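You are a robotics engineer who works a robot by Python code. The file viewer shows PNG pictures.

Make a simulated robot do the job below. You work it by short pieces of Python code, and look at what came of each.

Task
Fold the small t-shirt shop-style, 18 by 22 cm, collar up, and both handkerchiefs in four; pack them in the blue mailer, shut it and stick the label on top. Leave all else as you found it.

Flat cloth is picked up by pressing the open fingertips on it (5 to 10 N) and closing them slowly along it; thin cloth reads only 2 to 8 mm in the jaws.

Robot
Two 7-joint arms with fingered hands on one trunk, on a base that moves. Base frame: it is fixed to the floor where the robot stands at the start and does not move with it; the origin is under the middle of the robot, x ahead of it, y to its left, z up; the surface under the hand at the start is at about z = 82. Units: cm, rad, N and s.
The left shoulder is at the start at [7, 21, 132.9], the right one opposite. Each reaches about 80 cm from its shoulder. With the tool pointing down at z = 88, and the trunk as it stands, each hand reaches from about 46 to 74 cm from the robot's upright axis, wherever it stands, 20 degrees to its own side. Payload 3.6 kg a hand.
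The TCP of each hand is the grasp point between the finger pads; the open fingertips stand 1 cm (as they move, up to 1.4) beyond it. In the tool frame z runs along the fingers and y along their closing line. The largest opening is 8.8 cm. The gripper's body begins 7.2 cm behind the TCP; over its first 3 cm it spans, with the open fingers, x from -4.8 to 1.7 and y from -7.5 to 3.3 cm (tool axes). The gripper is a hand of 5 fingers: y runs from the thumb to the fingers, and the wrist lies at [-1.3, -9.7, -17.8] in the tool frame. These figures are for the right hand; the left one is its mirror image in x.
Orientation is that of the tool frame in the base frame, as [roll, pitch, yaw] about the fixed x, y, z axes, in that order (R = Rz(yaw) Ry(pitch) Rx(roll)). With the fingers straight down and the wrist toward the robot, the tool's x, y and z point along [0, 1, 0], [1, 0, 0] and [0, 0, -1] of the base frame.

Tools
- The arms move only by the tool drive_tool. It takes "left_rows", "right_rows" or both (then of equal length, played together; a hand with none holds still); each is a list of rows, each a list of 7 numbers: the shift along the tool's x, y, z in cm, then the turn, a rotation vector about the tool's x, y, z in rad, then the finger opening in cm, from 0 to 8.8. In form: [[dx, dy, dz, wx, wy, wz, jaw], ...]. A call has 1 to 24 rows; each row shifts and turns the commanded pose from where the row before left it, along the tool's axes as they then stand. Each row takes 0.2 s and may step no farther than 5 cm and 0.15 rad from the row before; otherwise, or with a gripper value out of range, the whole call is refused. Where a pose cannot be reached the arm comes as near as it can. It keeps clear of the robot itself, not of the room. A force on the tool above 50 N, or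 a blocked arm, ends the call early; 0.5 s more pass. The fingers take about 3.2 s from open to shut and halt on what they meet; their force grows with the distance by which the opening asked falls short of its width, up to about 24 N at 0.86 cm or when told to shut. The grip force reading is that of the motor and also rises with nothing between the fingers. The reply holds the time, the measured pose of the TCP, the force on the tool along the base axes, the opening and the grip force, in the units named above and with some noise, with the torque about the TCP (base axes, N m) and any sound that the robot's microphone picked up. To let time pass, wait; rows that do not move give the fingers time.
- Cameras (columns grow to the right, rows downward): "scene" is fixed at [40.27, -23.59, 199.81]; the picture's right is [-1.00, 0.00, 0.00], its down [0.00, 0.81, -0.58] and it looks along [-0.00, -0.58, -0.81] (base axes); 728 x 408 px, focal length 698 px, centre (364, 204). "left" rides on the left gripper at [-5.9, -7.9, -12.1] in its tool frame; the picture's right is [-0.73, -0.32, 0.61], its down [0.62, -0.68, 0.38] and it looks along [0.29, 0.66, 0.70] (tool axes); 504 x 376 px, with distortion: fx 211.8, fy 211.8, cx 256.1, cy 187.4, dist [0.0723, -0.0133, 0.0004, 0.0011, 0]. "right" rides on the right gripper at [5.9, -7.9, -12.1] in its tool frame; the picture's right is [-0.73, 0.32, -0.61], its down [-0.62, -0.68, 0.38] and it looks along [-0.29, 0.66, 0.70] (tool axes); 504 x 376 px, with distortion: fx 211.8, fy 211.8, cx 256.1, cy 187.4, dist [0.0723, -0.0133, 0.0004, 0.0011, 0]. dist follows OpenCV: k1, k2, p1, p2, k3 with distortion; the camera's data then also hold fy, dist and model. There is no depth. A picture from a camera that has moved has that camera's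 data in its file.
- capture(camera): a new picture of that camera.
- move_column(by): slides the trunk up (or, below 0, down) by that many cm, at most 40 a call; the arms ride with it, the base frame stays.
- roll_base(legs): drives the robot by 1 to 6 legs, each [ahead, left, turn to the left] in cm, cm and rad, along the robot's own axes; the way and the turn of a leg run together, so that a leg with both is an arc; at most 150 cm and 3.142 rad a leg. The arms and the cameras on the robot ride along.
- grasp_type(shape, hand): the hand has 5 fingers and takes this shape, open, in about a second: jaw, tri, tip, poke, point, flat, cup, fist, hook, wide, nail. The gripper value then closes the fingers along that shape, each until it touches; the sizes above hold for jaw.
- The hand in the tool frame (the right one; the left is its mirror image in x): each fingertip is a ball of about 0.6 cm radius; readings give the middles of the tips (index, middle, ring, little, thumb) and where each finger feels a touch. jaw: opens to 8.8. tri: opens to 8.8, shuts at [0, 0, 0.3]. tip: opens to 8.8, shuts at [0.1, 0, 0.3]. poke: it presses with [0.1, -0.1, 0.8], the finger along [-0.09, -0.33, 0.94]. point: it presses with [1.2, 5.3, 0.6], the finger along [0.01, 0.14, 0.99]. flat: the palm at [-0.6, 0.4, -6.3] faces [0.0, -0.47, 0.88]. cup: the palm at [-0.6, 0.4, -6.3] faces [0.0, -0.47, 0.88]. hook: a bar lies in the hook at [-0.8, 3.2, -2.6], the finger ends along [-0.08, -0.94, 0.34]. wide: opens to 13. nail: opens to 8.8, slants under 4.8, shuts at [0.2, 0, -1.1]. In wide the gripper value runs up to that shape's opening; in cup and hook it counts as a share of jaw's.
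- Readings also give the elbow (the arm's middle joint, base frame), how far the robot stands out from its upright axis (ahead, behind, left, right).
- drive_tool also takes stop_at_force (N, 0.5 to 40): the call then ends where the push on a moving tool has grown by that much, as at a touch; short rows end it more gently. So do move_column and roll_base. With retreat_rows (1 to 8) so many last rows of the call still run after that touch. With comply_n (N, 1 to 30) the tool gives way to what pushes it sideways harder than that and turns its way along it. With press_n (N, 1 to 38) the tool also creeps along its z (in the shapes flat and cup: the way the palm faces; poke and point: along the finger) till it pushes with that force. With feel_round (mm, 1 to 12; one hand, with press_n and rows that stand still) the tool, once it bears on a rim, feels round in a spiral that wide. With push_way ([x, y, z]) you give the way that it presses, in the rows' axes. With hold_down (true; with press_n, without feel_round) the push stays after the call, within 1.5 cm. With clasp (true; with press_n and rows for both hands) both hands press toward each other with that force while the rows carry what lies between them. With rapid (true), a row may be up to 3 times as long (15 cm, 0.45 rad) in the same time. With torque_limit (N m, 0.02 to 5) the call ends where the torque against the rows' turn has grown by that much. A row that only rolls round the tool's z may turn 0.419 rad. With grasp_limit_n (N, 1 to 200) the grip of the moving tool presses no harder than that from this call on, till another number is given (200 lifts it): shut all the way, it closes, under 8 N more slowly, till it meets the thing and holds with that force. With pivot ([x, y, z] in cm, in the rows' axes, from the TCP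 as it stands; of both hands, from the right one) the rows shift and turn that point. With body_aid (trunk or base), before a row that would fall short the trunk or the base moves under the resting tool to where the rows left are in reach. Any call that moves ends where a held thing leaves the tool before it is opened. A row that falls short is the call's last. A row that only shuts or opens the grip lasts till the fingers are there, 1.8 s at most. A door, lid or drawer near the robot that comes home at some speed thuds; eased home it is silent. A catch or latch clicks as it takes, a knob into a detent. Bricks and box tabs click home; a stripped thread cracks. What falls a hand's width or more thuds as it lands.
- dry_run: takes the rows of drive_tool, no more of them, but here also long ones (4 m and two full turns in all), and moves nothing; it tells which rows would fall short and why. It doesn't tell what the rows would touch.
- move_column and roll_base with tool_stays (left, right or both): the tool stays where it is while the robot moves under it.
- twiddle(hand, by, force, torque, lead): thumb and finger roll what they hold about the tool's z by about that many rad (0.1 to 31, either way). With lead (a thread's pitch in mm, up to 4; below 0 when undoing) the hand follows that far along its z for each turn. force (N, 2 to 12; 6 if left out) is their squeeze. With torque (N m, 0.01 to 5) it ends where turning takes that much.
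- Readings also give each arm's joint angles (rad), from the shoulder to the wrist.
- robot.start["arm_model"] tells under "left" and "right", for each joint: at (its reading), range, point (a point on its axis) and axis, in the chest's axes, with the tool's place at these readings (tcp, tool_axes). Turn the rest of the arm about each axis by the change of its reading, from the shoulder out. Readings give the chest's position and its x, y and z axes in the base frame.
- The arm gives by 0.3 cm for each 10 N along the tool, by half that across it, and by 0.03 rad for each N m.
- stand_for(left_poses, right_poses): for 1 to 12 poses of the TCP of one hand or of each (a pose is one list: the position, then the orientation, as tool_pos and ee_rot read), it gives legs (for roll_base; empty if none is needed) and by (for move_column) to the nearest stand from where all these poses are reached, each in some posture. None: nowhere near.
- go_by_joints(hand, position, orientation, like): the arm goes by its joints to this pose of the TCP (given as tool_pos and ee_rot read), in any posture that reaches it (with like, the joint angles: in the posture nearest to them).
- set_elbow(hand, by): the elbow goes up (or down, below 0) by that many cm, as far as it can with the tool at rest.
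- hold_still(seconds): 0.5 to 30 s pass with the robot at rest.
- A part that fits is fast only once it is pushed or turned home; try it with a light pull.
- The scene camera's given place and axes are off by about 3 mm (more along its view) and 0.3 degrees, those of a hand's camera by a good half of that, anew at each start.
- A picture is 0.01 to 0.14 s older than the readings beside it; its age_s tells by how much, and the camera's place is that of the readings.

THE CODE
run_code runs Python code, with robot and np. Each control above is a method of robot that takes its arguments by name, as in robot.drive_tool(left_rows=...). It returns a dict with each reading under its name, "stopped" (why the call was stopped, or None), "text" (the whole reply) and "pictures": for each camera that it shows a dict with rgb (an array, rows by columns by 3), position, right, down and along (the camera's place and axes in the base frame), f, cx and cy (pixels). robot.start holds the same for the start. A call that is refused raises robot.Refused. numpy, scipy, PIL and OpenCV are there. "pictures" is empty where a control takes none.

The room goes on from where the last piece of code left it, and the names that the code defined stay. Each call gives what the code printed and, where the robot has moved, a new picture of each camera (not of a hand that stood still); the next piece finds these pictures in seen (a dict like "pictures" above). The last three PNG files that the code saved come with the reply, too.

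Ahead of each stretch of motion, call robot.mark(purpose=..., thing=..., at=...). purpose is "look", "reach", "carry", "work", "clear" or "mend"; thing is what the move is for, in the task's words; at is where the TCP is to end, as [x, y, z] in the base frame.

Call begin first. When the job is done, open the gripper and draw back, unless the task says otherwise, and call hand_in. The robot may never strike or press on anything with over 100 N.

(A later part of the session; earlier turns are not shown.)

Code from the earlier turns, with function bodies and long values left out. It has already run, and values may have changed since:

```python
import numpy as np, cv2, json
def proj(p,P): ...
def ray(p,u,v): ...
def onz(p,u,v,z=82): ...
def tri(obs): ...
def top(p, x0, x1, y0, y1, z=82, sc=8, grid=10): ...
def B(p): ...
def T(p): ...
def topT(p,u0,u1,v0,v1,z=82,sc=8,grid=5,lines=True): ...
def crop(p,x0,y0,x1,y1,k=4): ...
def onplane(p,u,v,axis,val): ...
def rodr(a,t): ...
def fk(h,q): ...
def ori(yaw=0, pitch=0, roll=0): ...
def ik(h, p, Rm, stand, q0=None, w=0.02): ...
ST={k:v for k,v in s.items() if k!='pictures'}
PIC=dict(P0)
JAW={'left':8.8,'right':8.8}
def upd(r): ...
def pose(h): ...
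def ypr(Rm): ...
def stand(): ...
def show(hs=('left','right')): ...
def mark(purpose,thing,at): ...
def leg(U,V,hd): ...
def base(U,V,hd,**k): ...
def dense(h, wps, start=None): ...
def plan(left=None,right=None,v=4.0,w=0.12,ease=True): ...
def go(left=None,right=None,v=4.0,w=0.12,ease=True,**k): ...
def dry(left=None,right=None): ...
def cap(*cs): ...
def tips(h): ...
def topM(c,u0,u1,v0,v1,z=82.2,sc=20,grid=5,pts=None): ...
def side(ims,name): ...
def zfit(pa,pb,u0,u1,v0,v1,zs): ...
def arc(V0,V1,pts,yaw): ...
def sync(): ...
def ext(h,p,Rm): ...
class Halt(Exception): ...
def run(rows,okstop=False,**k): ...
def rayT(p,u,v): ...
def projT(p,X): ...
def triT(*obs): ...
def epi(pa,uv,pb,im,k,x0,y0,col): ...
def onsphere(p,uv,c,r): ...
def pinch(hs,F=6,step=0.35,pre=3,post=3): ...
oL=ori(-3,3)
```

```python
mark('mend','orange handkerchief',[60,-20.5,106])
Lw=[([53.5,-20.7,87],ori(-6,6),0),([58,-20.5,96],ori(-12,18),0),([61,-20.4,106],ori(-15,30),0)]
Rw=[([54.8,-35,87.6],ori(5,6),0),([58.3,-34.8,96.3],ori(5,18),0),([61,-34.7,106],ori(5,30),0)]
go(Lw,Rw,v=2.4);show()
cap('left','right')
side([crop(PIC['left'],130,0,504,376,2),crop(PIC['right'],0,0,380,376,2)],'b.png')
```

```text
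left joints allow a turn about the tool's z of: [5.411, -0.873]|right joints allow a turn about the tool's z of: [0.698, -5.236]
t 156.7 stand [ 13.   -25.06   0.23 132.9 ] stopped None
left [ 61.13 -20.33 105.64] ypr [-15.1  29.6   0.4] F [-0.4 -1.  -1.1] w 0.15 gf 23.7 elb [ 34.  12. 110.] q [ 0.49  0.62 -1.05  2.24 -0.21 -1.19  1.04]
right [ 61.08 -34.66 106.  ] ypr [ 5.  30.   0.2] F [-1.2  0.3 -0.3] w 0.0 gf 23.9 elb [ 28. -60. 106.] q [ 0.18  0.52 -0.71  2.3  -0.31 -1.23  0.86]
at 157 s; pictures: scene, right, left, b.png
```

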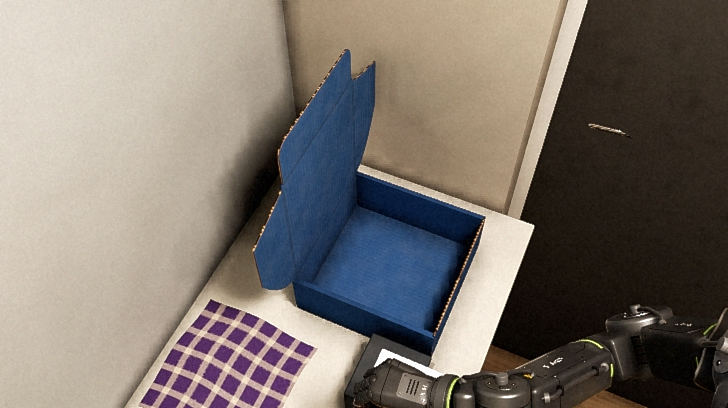

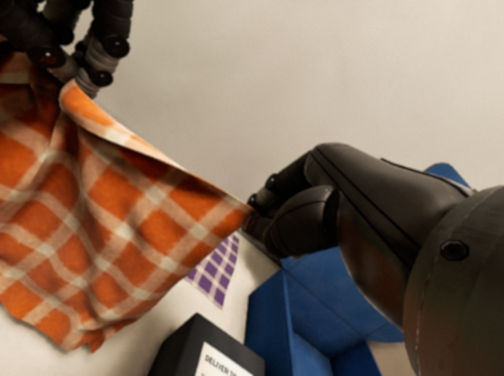

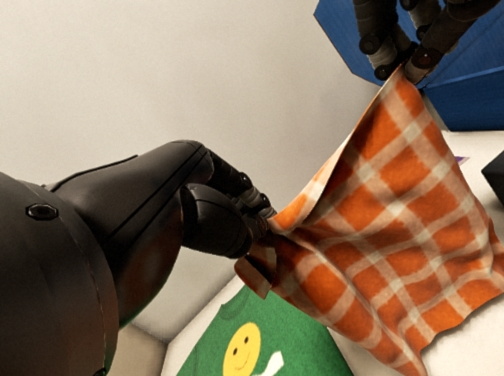

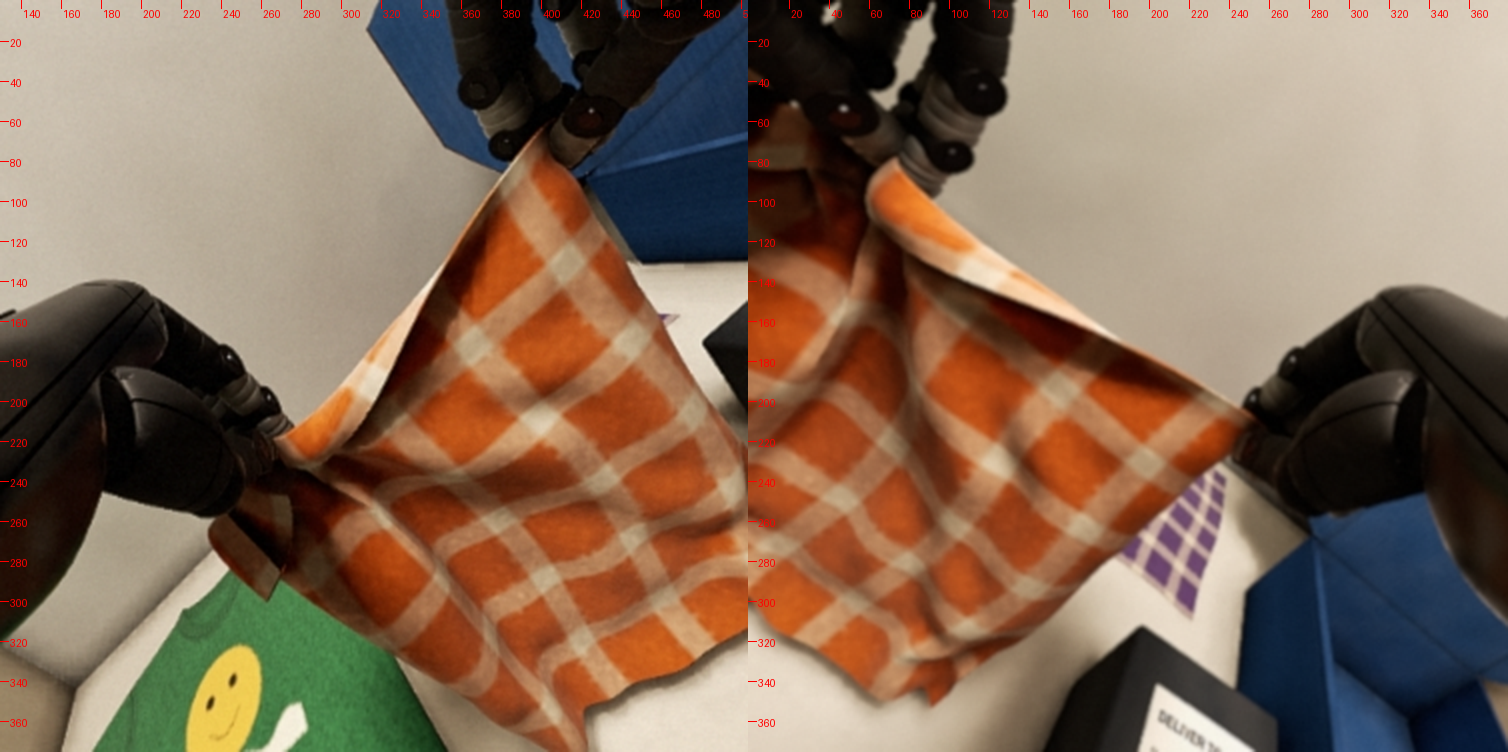

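```python
mark('work','orange handkerchief',[57,-35,87])
pts=[(71,4,107,26),(75,5,105.5,24),(73.5,3.5,101,22),(68,1.5,95,16),(62,0.3,90,12),(57,0,87,8)]
Lw=[([u,-20.6+dv,z],ori(-14,p),0) for u,dv,z,p in pts]
Rw=[([u,-35.0+dv,z],ori(5,p),0) for u,dv,z,p in pts]
r=go(Lw,Rw,v=3,w=.1);show()
cap('left','right')
side([topM('left',50,82,-43,-10),topM('right',50,82,-43,-10)],'c.png')
side([crop(PIC['left'],200,0,504,330,3),crop(PIC['right'],0,0,290,330,3)],'b.png')
```

```text
left joints allow a turn about the tool's z of: [1.047, -0.873]|right joints allow a turn about the tool's z of: [0.873, -4.538]
t 161.6 stand [ 13.   -25.06   0.23 132.88] stopped None
left [ 56.95 -20.7   87.02] ypr [-14.    8.1  -0.3] F [-0.4 -0.8 -0.9] w 0.13 gf 23.9 elb [ 31.   9. 107.] q [ 0.37  0.52 -1.16  1.84 -0.13 -1.05  1.07]
right [ 56.94 -35.03  86.97] ypr [ 5.   7.9 -0.1] F [0.3 0.3 0.9] w 0.0 gf 23.6 elb [ 24. -58. 105.] q [ 0.07  0.47 -0.77  1.91 -0.21 -1.06  0.89]
at 162 s; pictures: scene, right, left, c.png, b.png
```

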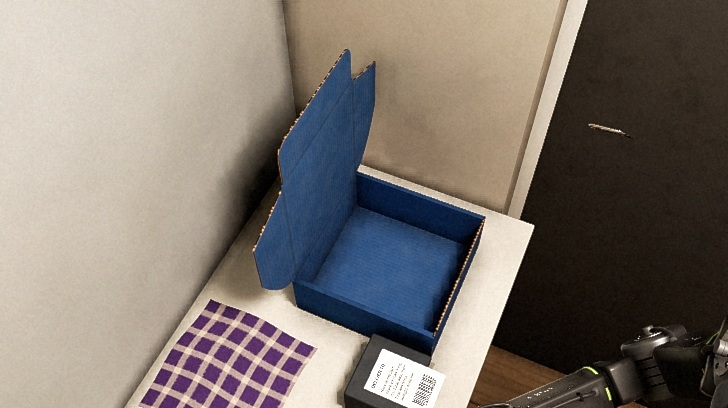

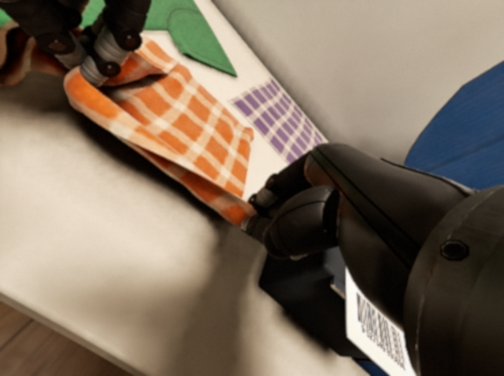

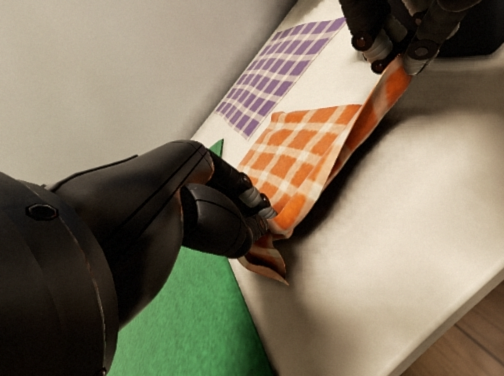

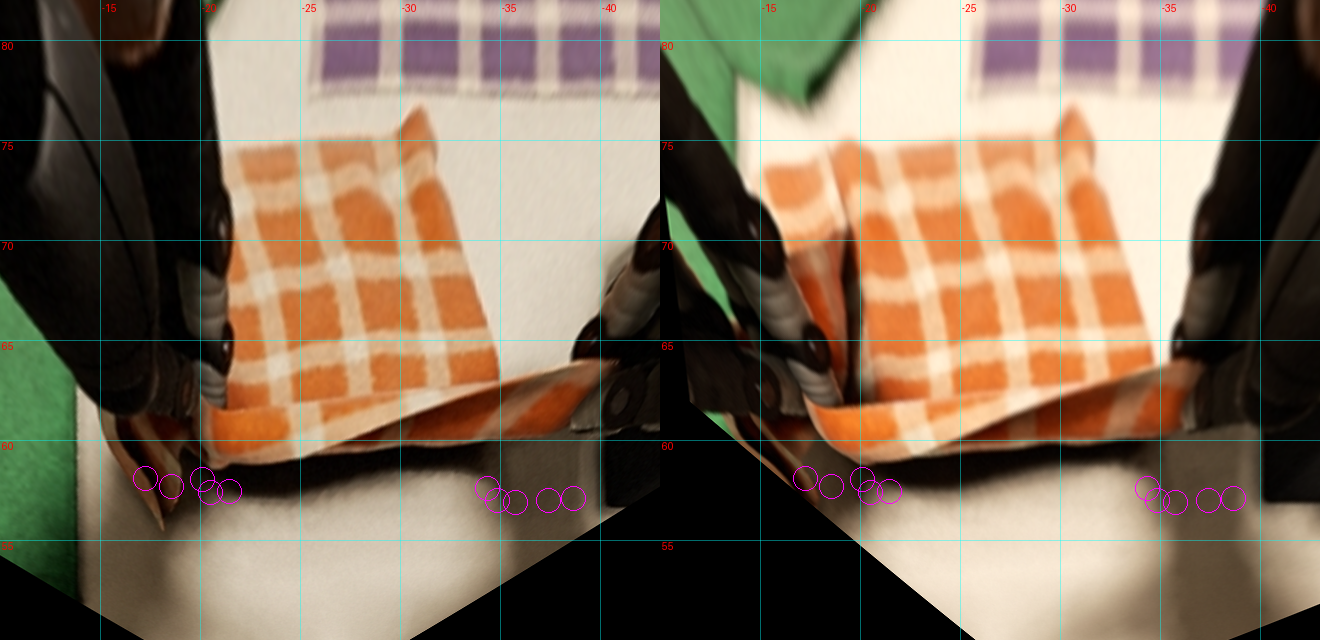

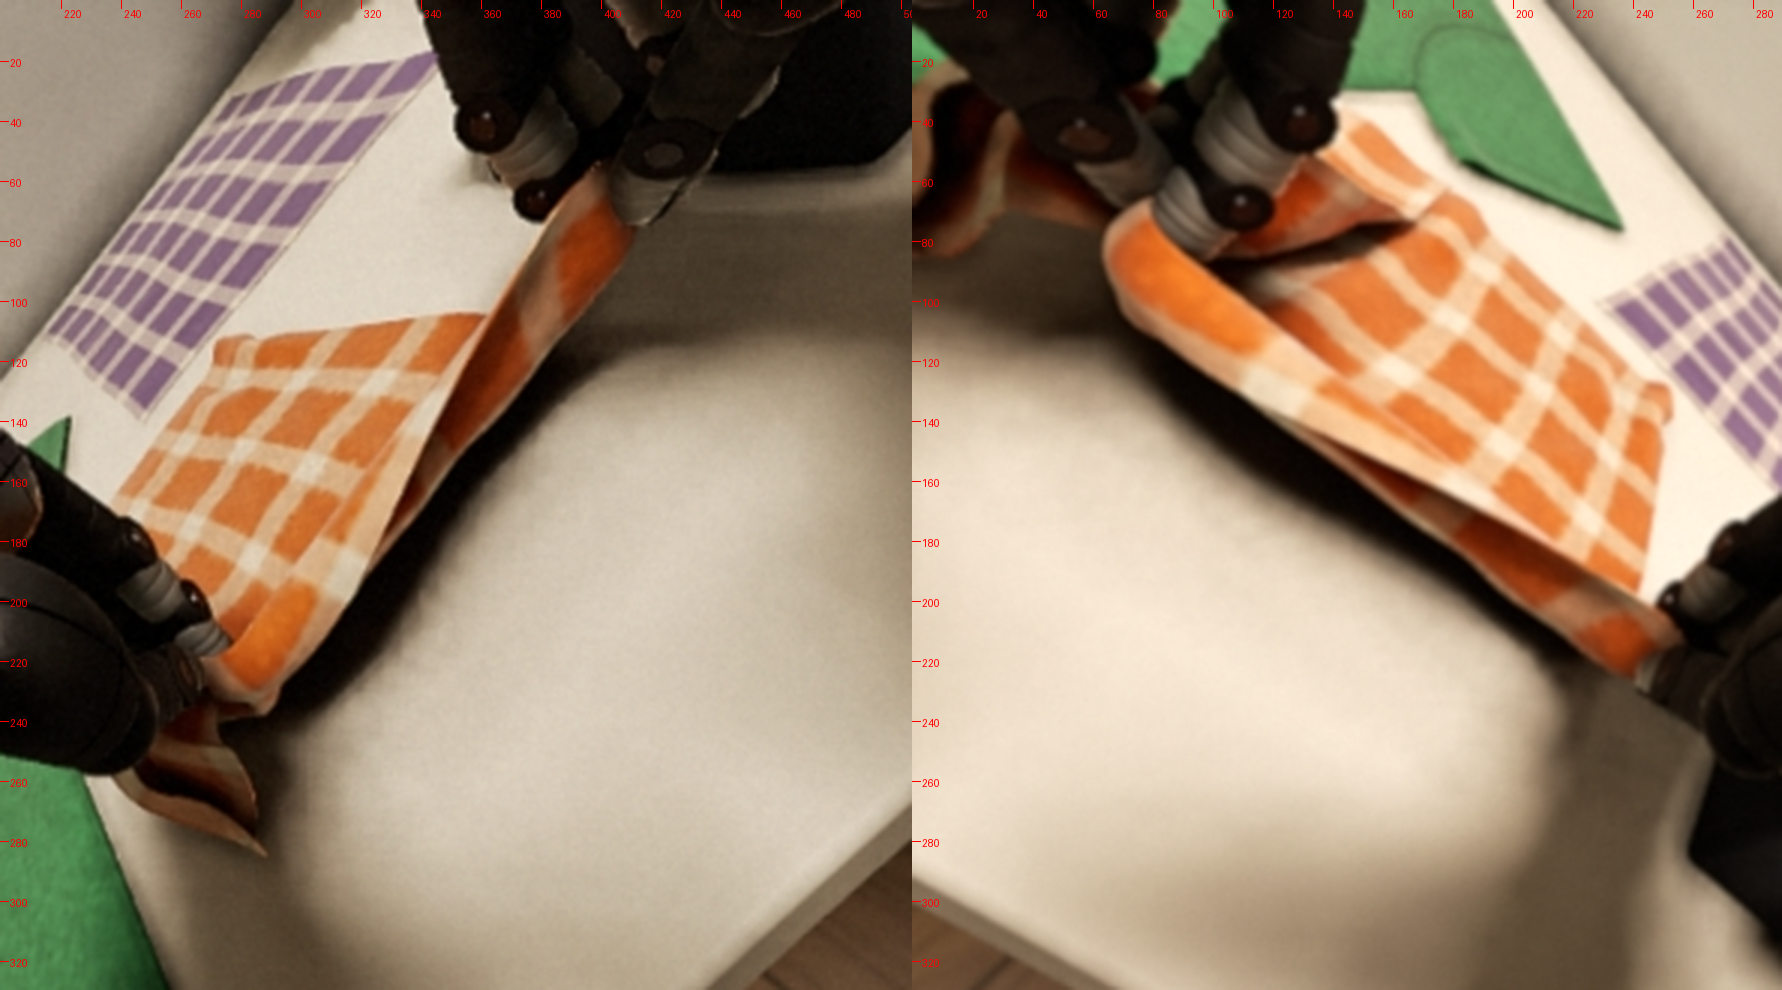

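```python
mark('mend','orange handkerchief',[54,-20.5,84])
go([([55,-20.8,85],ori(-12,5),0),([53.8,-20.9,83.9],ori(-10,3),0)],[([55,-35.2,85],ori(5,5),0),([54,-35.3,84.0],ori(5,3),0)],v=1.6,w=.1)
oL=ori(-10,3)
go([([53.8,-20.9,84],oL,1.2),([53.8,-20.9,84.5],oL,2.4),([53.3,-20.9,88],oL,2.4)],None,v=[.08,.2,1.6],ease=False);show()
cap('left','right')
side([topM('left',48,80,-43,-10),topM('right',48,80,-43,-10)],'c.png')
side([crop(PIC['left'],200,0,504,330,3),crop(PIC['right'],0,0,290,330,3)],'b.png')
```

```text
left joints allow a turn about the tool's z of: [1.222, -0.873]|right joints allow a turn about the tool's z of: [0.873, -4.363]
left joints allow a turn about the tool's z of: [4.363, -0.698]
t 165.0 stand [ 13.   -25.06   0.23 132.89] stopped None
left [ 53.27 -20.84  88.02] ypr [-9.8  2.7  0.1] F [-0.8  0.1 -1.3] w 2.35 gf 0.1 elb [ 30.   9. 107.] q [ 0.33  0.51 -1.15  1.95 -0.1  -1.25  1.08]
right [ 54.04 -35.34  84.02] ypr [ 4.8  2.9 -0.1] F [0.4 0.3 0.3] w 0.0 gf 24.4 elb [ 23. -58. 105.] q [ 0.03  0.48 -0.79  1.88 -0.18 -1.07  0.91]
at 165 s; pictures: scene, right, left, c.png, b.png
```

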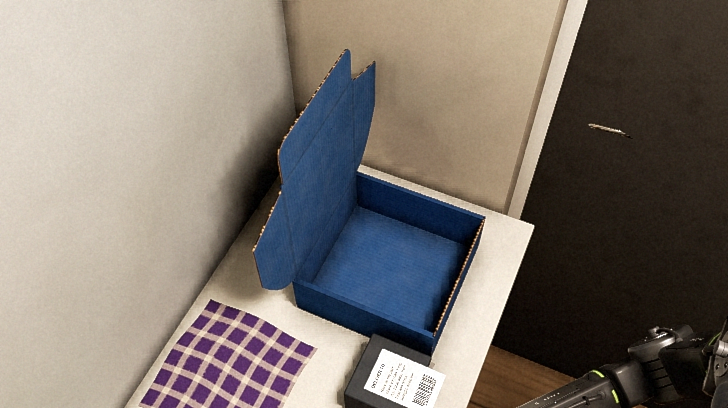

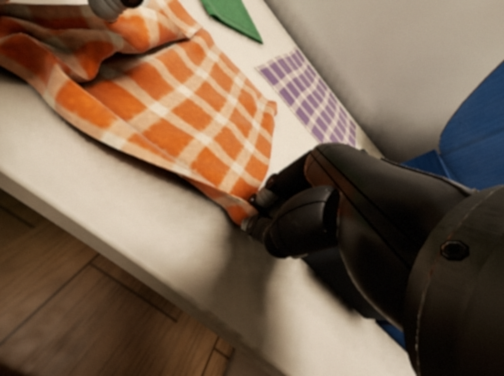

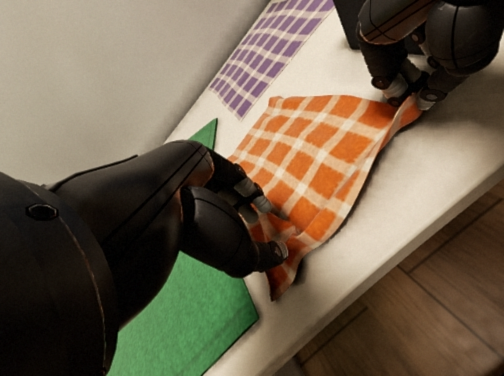

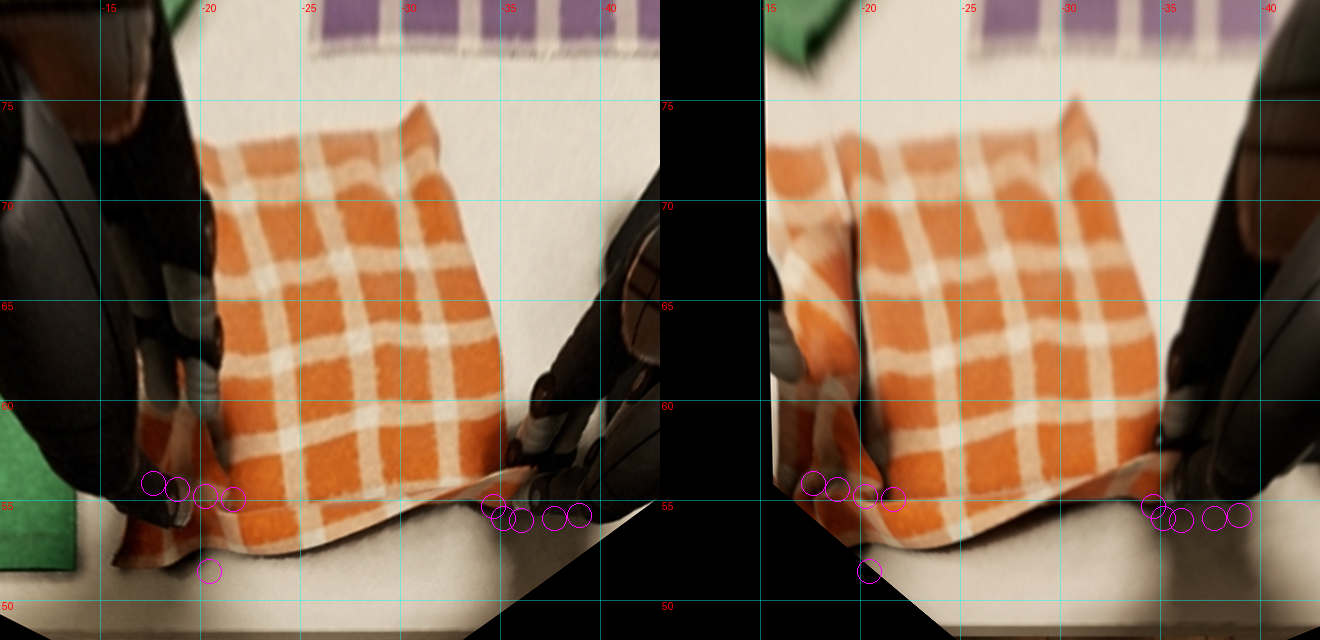

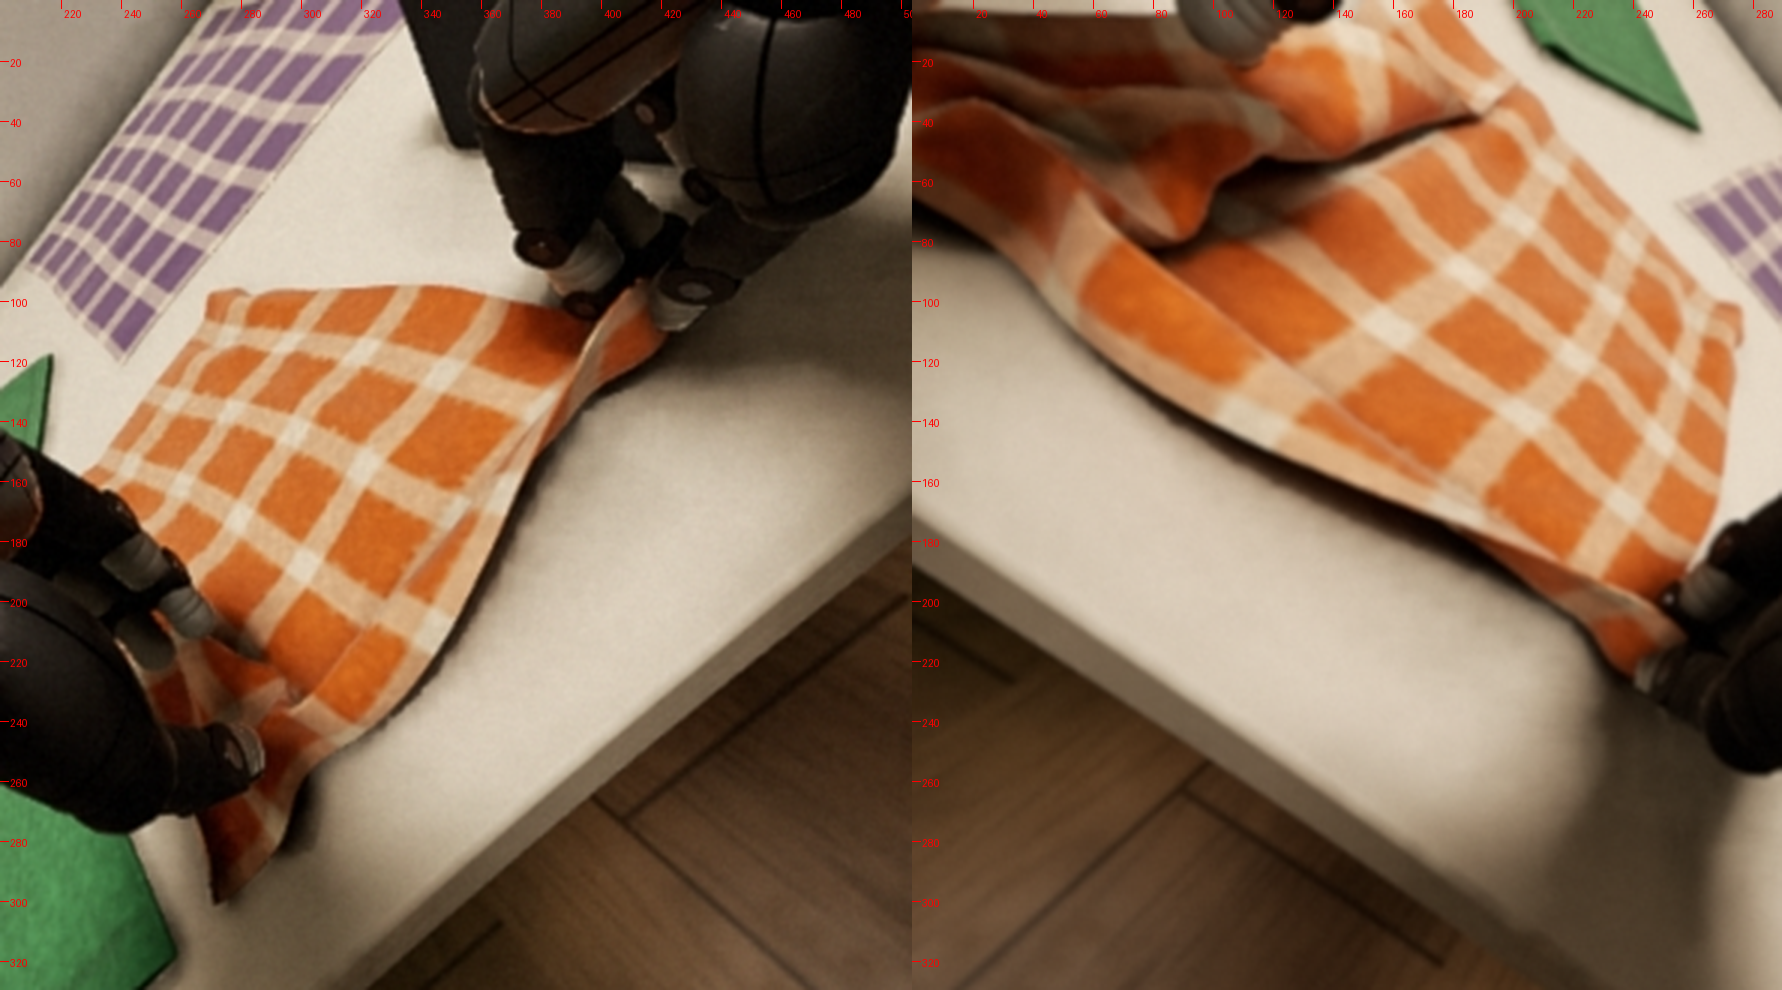

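```python
go([([56,-11,91],ori(-15,3),2.6)],None,v=3);show(['left'])
cap('left','right')
side([topM('left',48,80,-40,-7),topM('right',48,80,-40,-7)],'c.png')
crop(PIC['left'],230,30,470,300,5).save('b.png')
```

```text
left joints allow a turn about the tool's z of: [4.014, -0.524]
t 166.4 stand [ 13.   -25.06   0.23 132.86] stopped None
left [ 56.12 -10.98  91.  ] ypr [-15.2   2.9  -0.3] F [-0.4 -0.7 -0.6] w 2.55 gf 0.1 elb [ 30.  17. 113.] q [ 0.39  0.84 -1.06  2.06  0.18 -1.03  0.95]
at 166 s; pictures: scene, left, c.png, b.png
```

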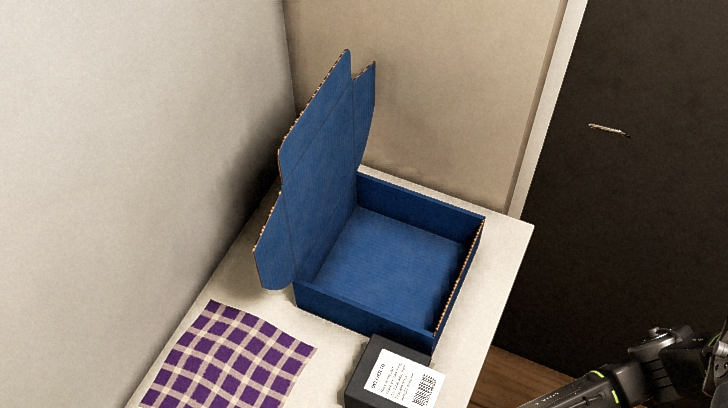

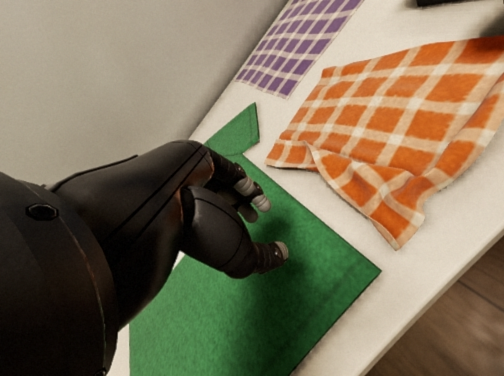

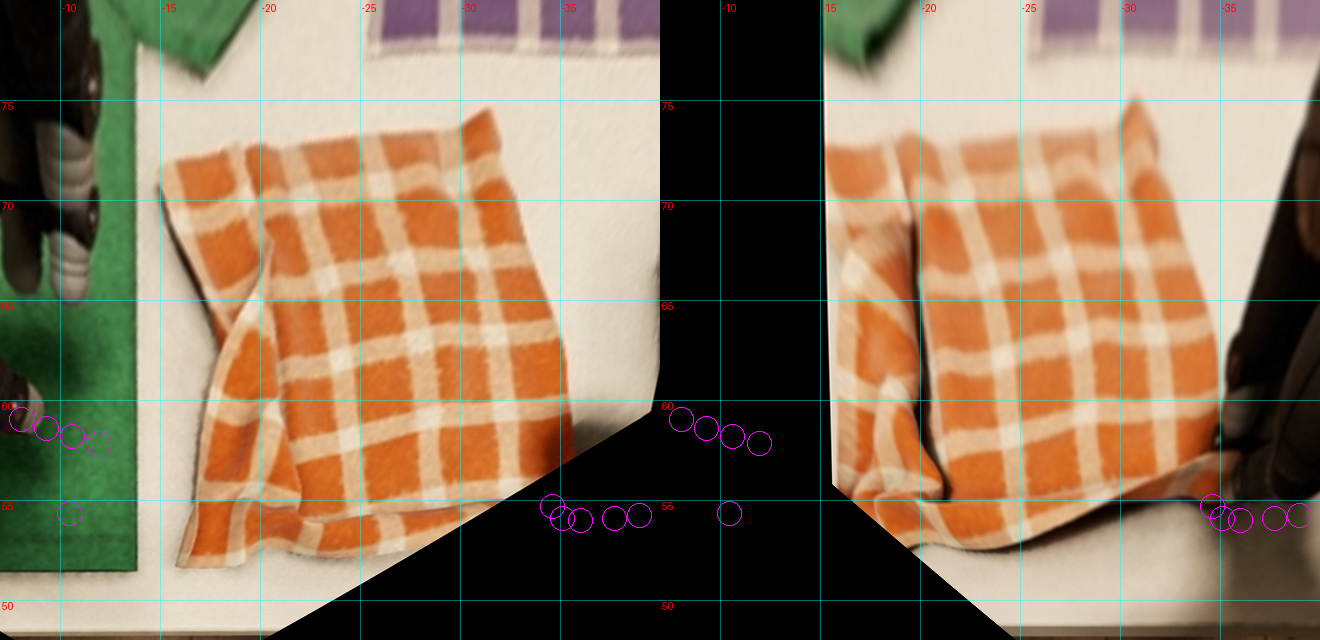

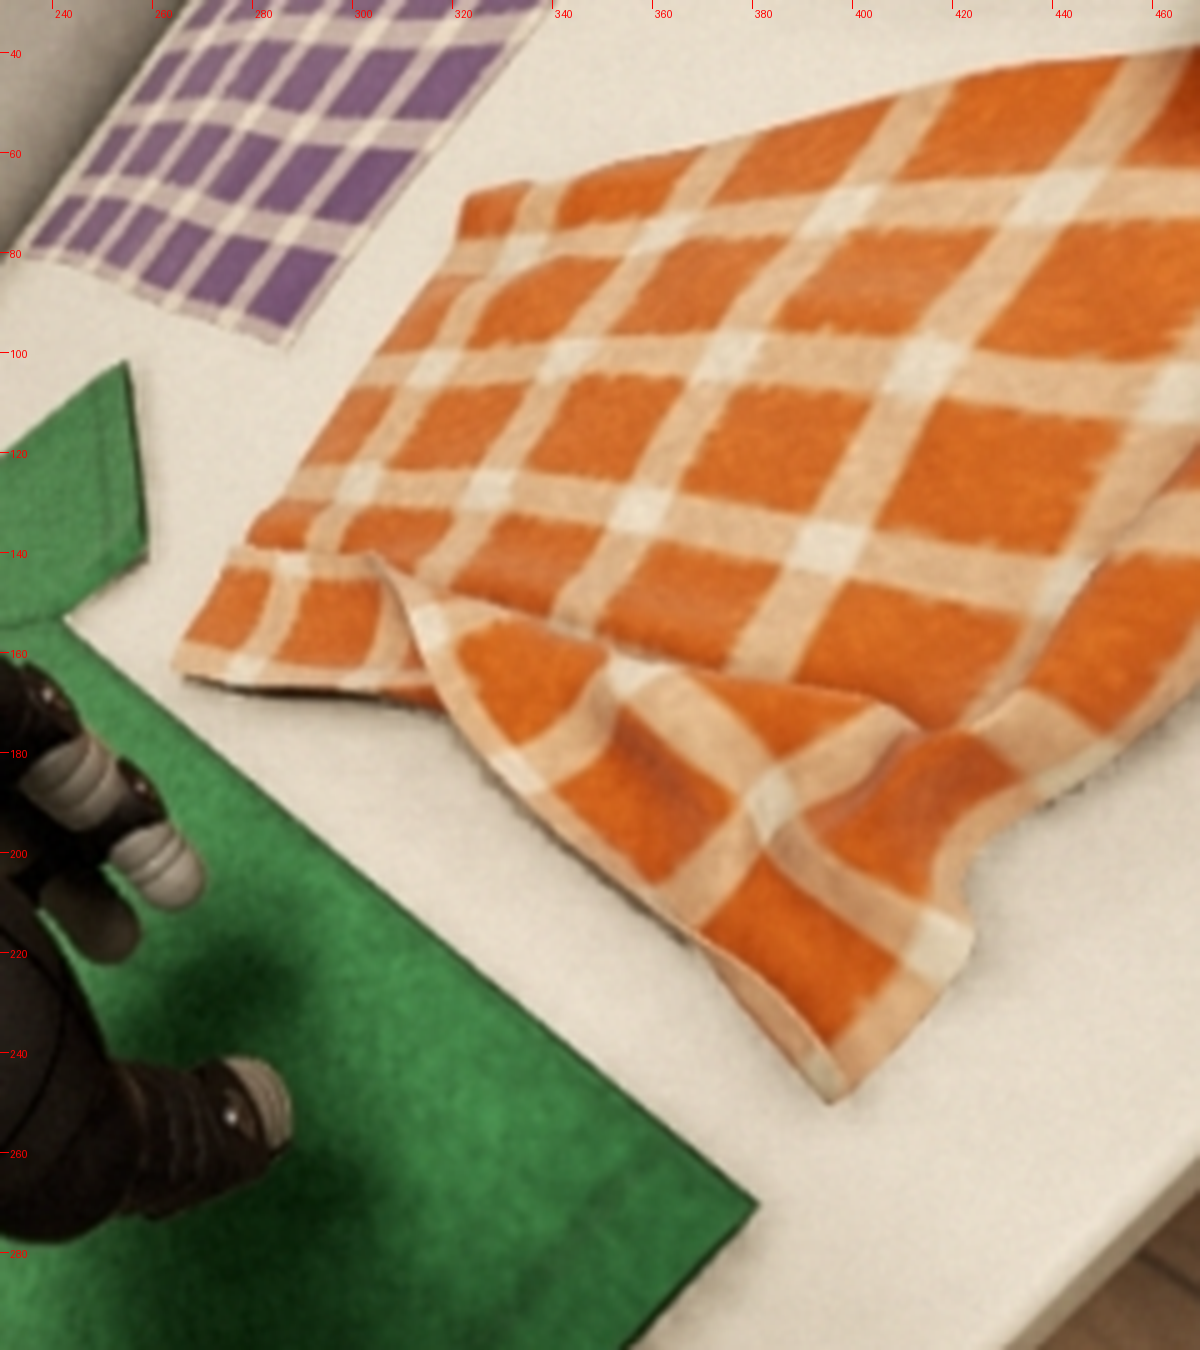

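```python
mark('mend','orange handkerchief',[71.2,-29.8,83])
go(None,[([54,-35.3,84.1],ori(5,3),1.2),([54,-35.3,84.7],ori(5,3),2.5)],v=[.06,.25],ease=False)
oL=ori(0,3);oR=ori(20,3)
go([([60,-13,90.5],ori(-10,3),2.5),([68,-16,88.5],oL,2.5),([69.7,-16.7,85.3],oL,2.5)],[([55,-34.8,89],ori(8,3),2.5),([68,-30.7,89],oR,2.5),([71.1,-30,85.3],oR,2.5)],v=3);show()
cap('left','right')
side([topM('left',55,82,-40,-7),topM('right',55,82,-40,-7)],'c.png')
```

```text
right joints allow a turn about the tool's z of: [0.873, -4.363]
left joints allow a turn about the tool's z of: [0.873, -0.873]|right joints allow a turn about the tool's z of: [1.222, -1.222]
t 170.3 stand [ 13.   -25.06   0.23 132.89] stopped None
left [ 69.69 -16.75  85.36] ypr [-0.4  3.3  0. ] F [-0.5 -0.9 -0.7] w 2.57 gf 0.1 elb [ 38.   4. 109.] q [ 0.59  0.34 -1.05  1.35  0.08 -0.99  1.02]
right [ 71.06 -30.04  85.23] ypr [19.7  2.8 -0. ] F [-0.5 -0.2  0.7] w 2.6 gf 0.1 elb [ 38. -51. 108.] q [ 0.55  0.25 -0.85  1.24  0.27 -0.82  0.45]
at 170 s; pictures: scene, right, left, c.png
```

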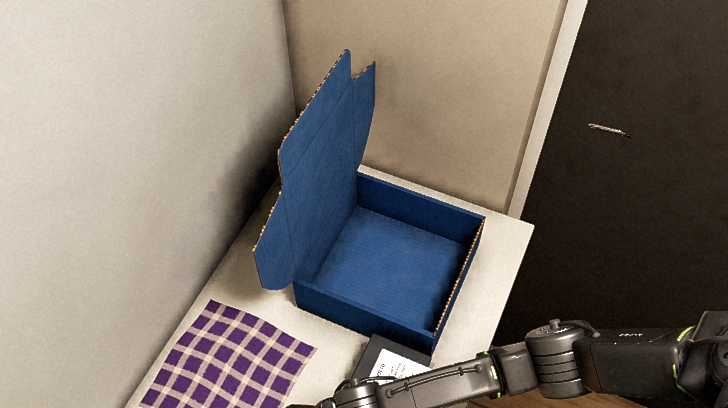

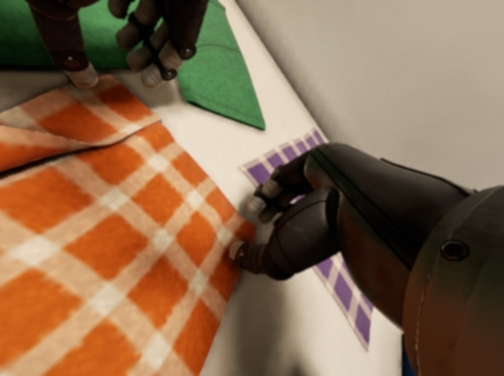

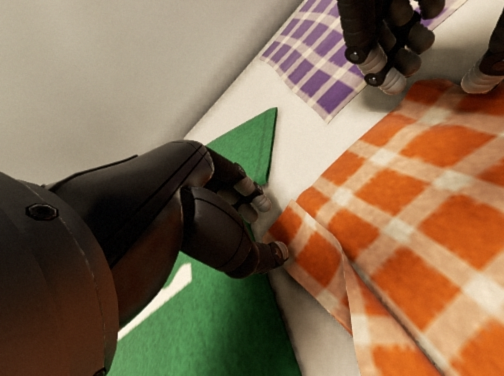

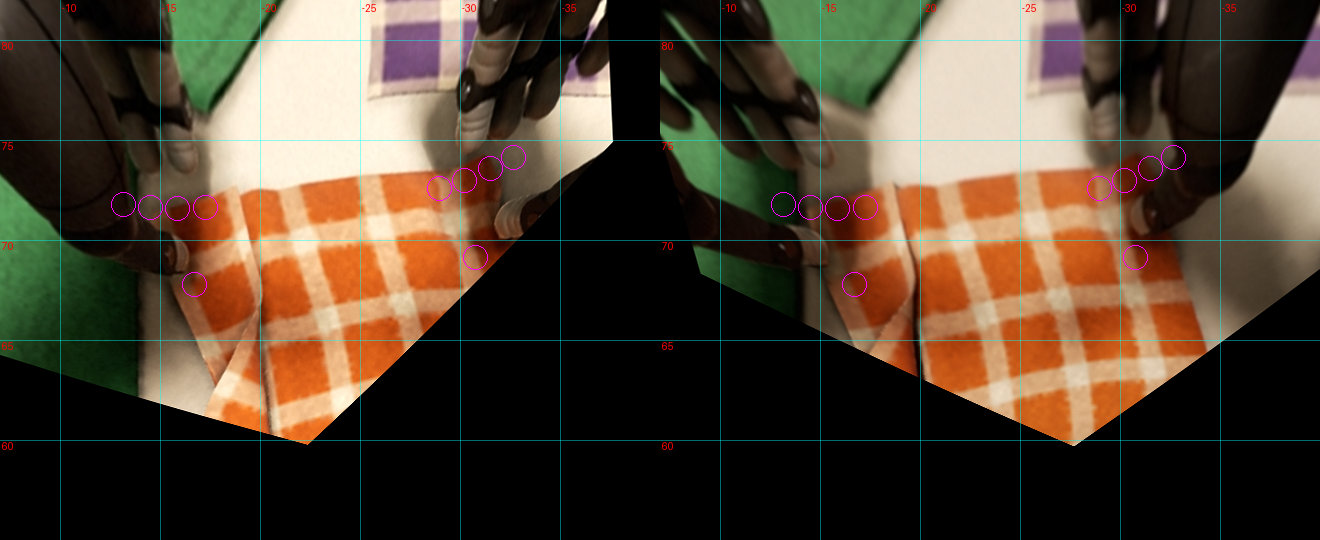

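```python
go([([69.3,-16.0,83.6],ori(0,-4),2.5)],[([71.1,-30,83.4],oR,2.5)],v=1.2)
r=pinch(['right'],F=7)
assert not r['stopped']
r=go([([69.3,-16.0,82.9],ori(0,-4),2.5)],None,v=.2,ease=False,stop_at_force=3.5,okstop=True);show(['left'])
go(None,[([71.2,-30.5,83.8],ori(17,3),0),([71.0,-34.5,83.8],ori(8,3),0)],v=1.0);show()
cap('left','right')
side([topM('left',55,82,-40,-7),topM('right',55,82,-40,-7)],'c.png')
```

```text
left joints allow a turn about the tool's z of: [1.396, -0.873]|right joints allow a turn about the tool's z of: [0.698, -1.047]
right joints allow a turn about the tool's z of: [0.698, -1.047]
t 176.0 stand [ 13.   -25.06   0.23 132.9 ] stopped None
right [ 71.26 -29.88  82.86] ypr [20.2  3.5  0.1] F [-0.4 -0.5  8.2] w 0.26 gf 23.7 elb [ 38. -50. 108.] q [ 0.55  0.21 -0.86  1.12  0.27 -0.72  0.42]
[[0.71, 0.37, 0.18], [-0.78, 0.64, 0.23], [-2.32, 0.2, 0.01], [-3.66, 0.44, -1.03], [0.09, 0.17, -0.18]] []
left joints allow a turn about the tool's z of: [1.396, -0.873]|stopped in row 4 (left hand): the force on the tool changed by as much as was asked; the commanded pose now lies on the row's line, as far along as the tool got
STOP stopped in row 4 (left hand): the force on the tool changed by as much as was asked; the commanded pose now lies on the row's line, as far along as the tool got
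t 177.6 stand [ 13.   -25.06   0.23 132.88] stopped stopped in row 4 (left hand): the force on the tool changed by as much as was asked; the commanded pose now lies on the row's line, as far along as the tool got
left [ 69.34 -16.02  83.25] ypr [ 0.2 -4.  -0.2] F [-1.1 -0.3  1.4] w 2.42 gf 0.1 elb [ 39.   3. 109.] q [ 0.62  0.31 -1.04  1.23  0.23 -0.99  0.93]
right joints allow a turn about the tool's z of: [1.396, -1.396]
t 179.7 stand [ 13.   -25.06   0.23 132.89] stopped None
left [ 69.36 -16.    83.15] ypr [ 0.2 -4.1 -0.1] F [-0.9 -0.4 -0.8] w 2.53 gf 0.2 elb [ 39.   3. 109.] q [ 0.62  0.31 -1.04  1.23  0.23 -0.99  0.93]
right [ 70.94 -34.57  83.73] ypr [8.1 2.8 0. ] F [ 0.   0.7 -0.1] w 0.11 gf 23.6 elb [ 36. -52. 107.] q [ 0.46  0.26 -0.76  1.25  0.12 -0.85  0.61]
at 180 s; pictures: scene, right, left, c.png
```

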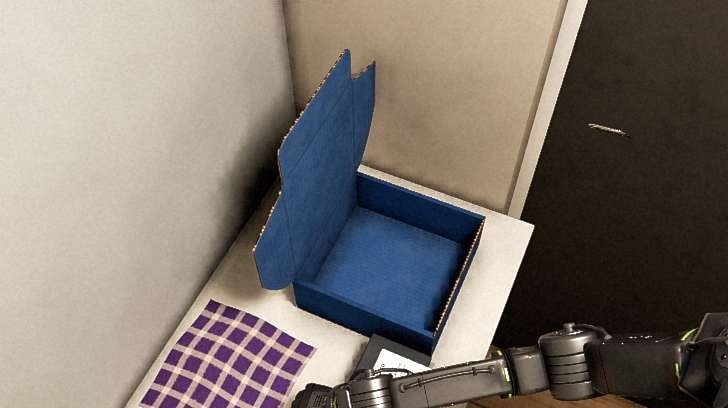

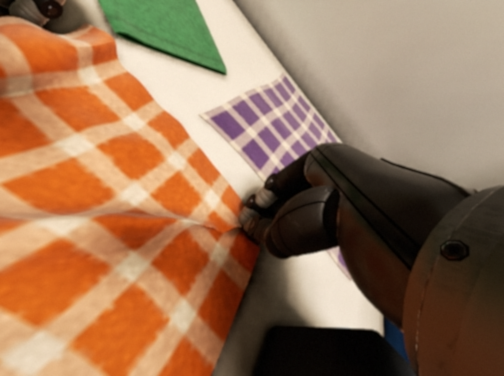

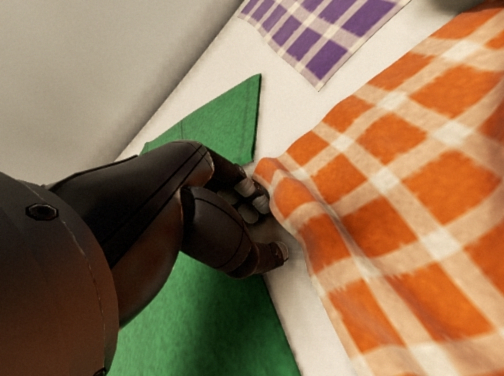

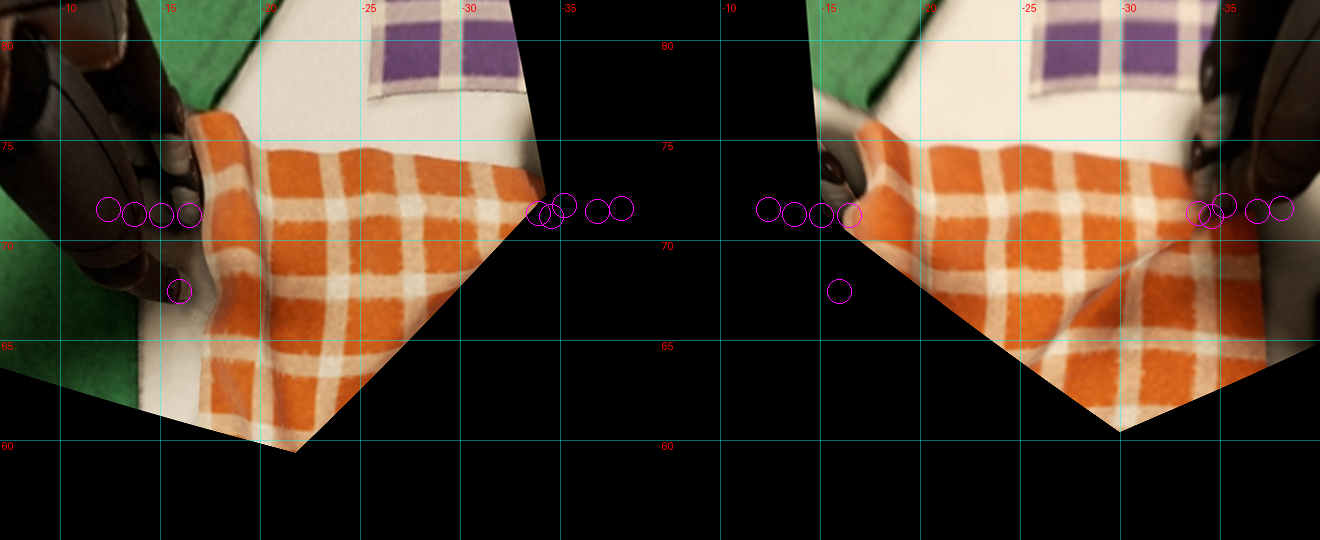

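```python
side([crop(PIC['left'],200,120,400,330,4),crop(PIC['right'],0,0,200,200,4)],'b.png')
go([([69,-15,84.5],ori(0,-2),2.5),([67.5,-14.5,89],ori(-3,3),2.5)],None,v=[1,2]);show(['left'])
cap('left','right')
side([topM('left',55,82,-40,-7),topM('right',55,82,-40,-7)],'c.png')
side([crop(PIC['left'],230,100,470,376,3),crop(PIC['right'],0,0,280,300,3)],'a.png')
```

```text
left joints allow a turn about the tool's z of: [2.269, -0.524]
t 181.7 stand [ 13.   -25.06   0.23 132.89] stopped None
left [ 67.45 -14.51  88.96] ypr [-3.2  3.1  0.3] F [-0.9 -0.1 -0.5] w 2.53 gf 0.1 elb [ 36.   8. 110.] q [ 0.56  0.48 -1.01  1.59  0.15 -1.08  0.96]
at 182 s; pictures: scene, left, b.png, c.png, a.png
```

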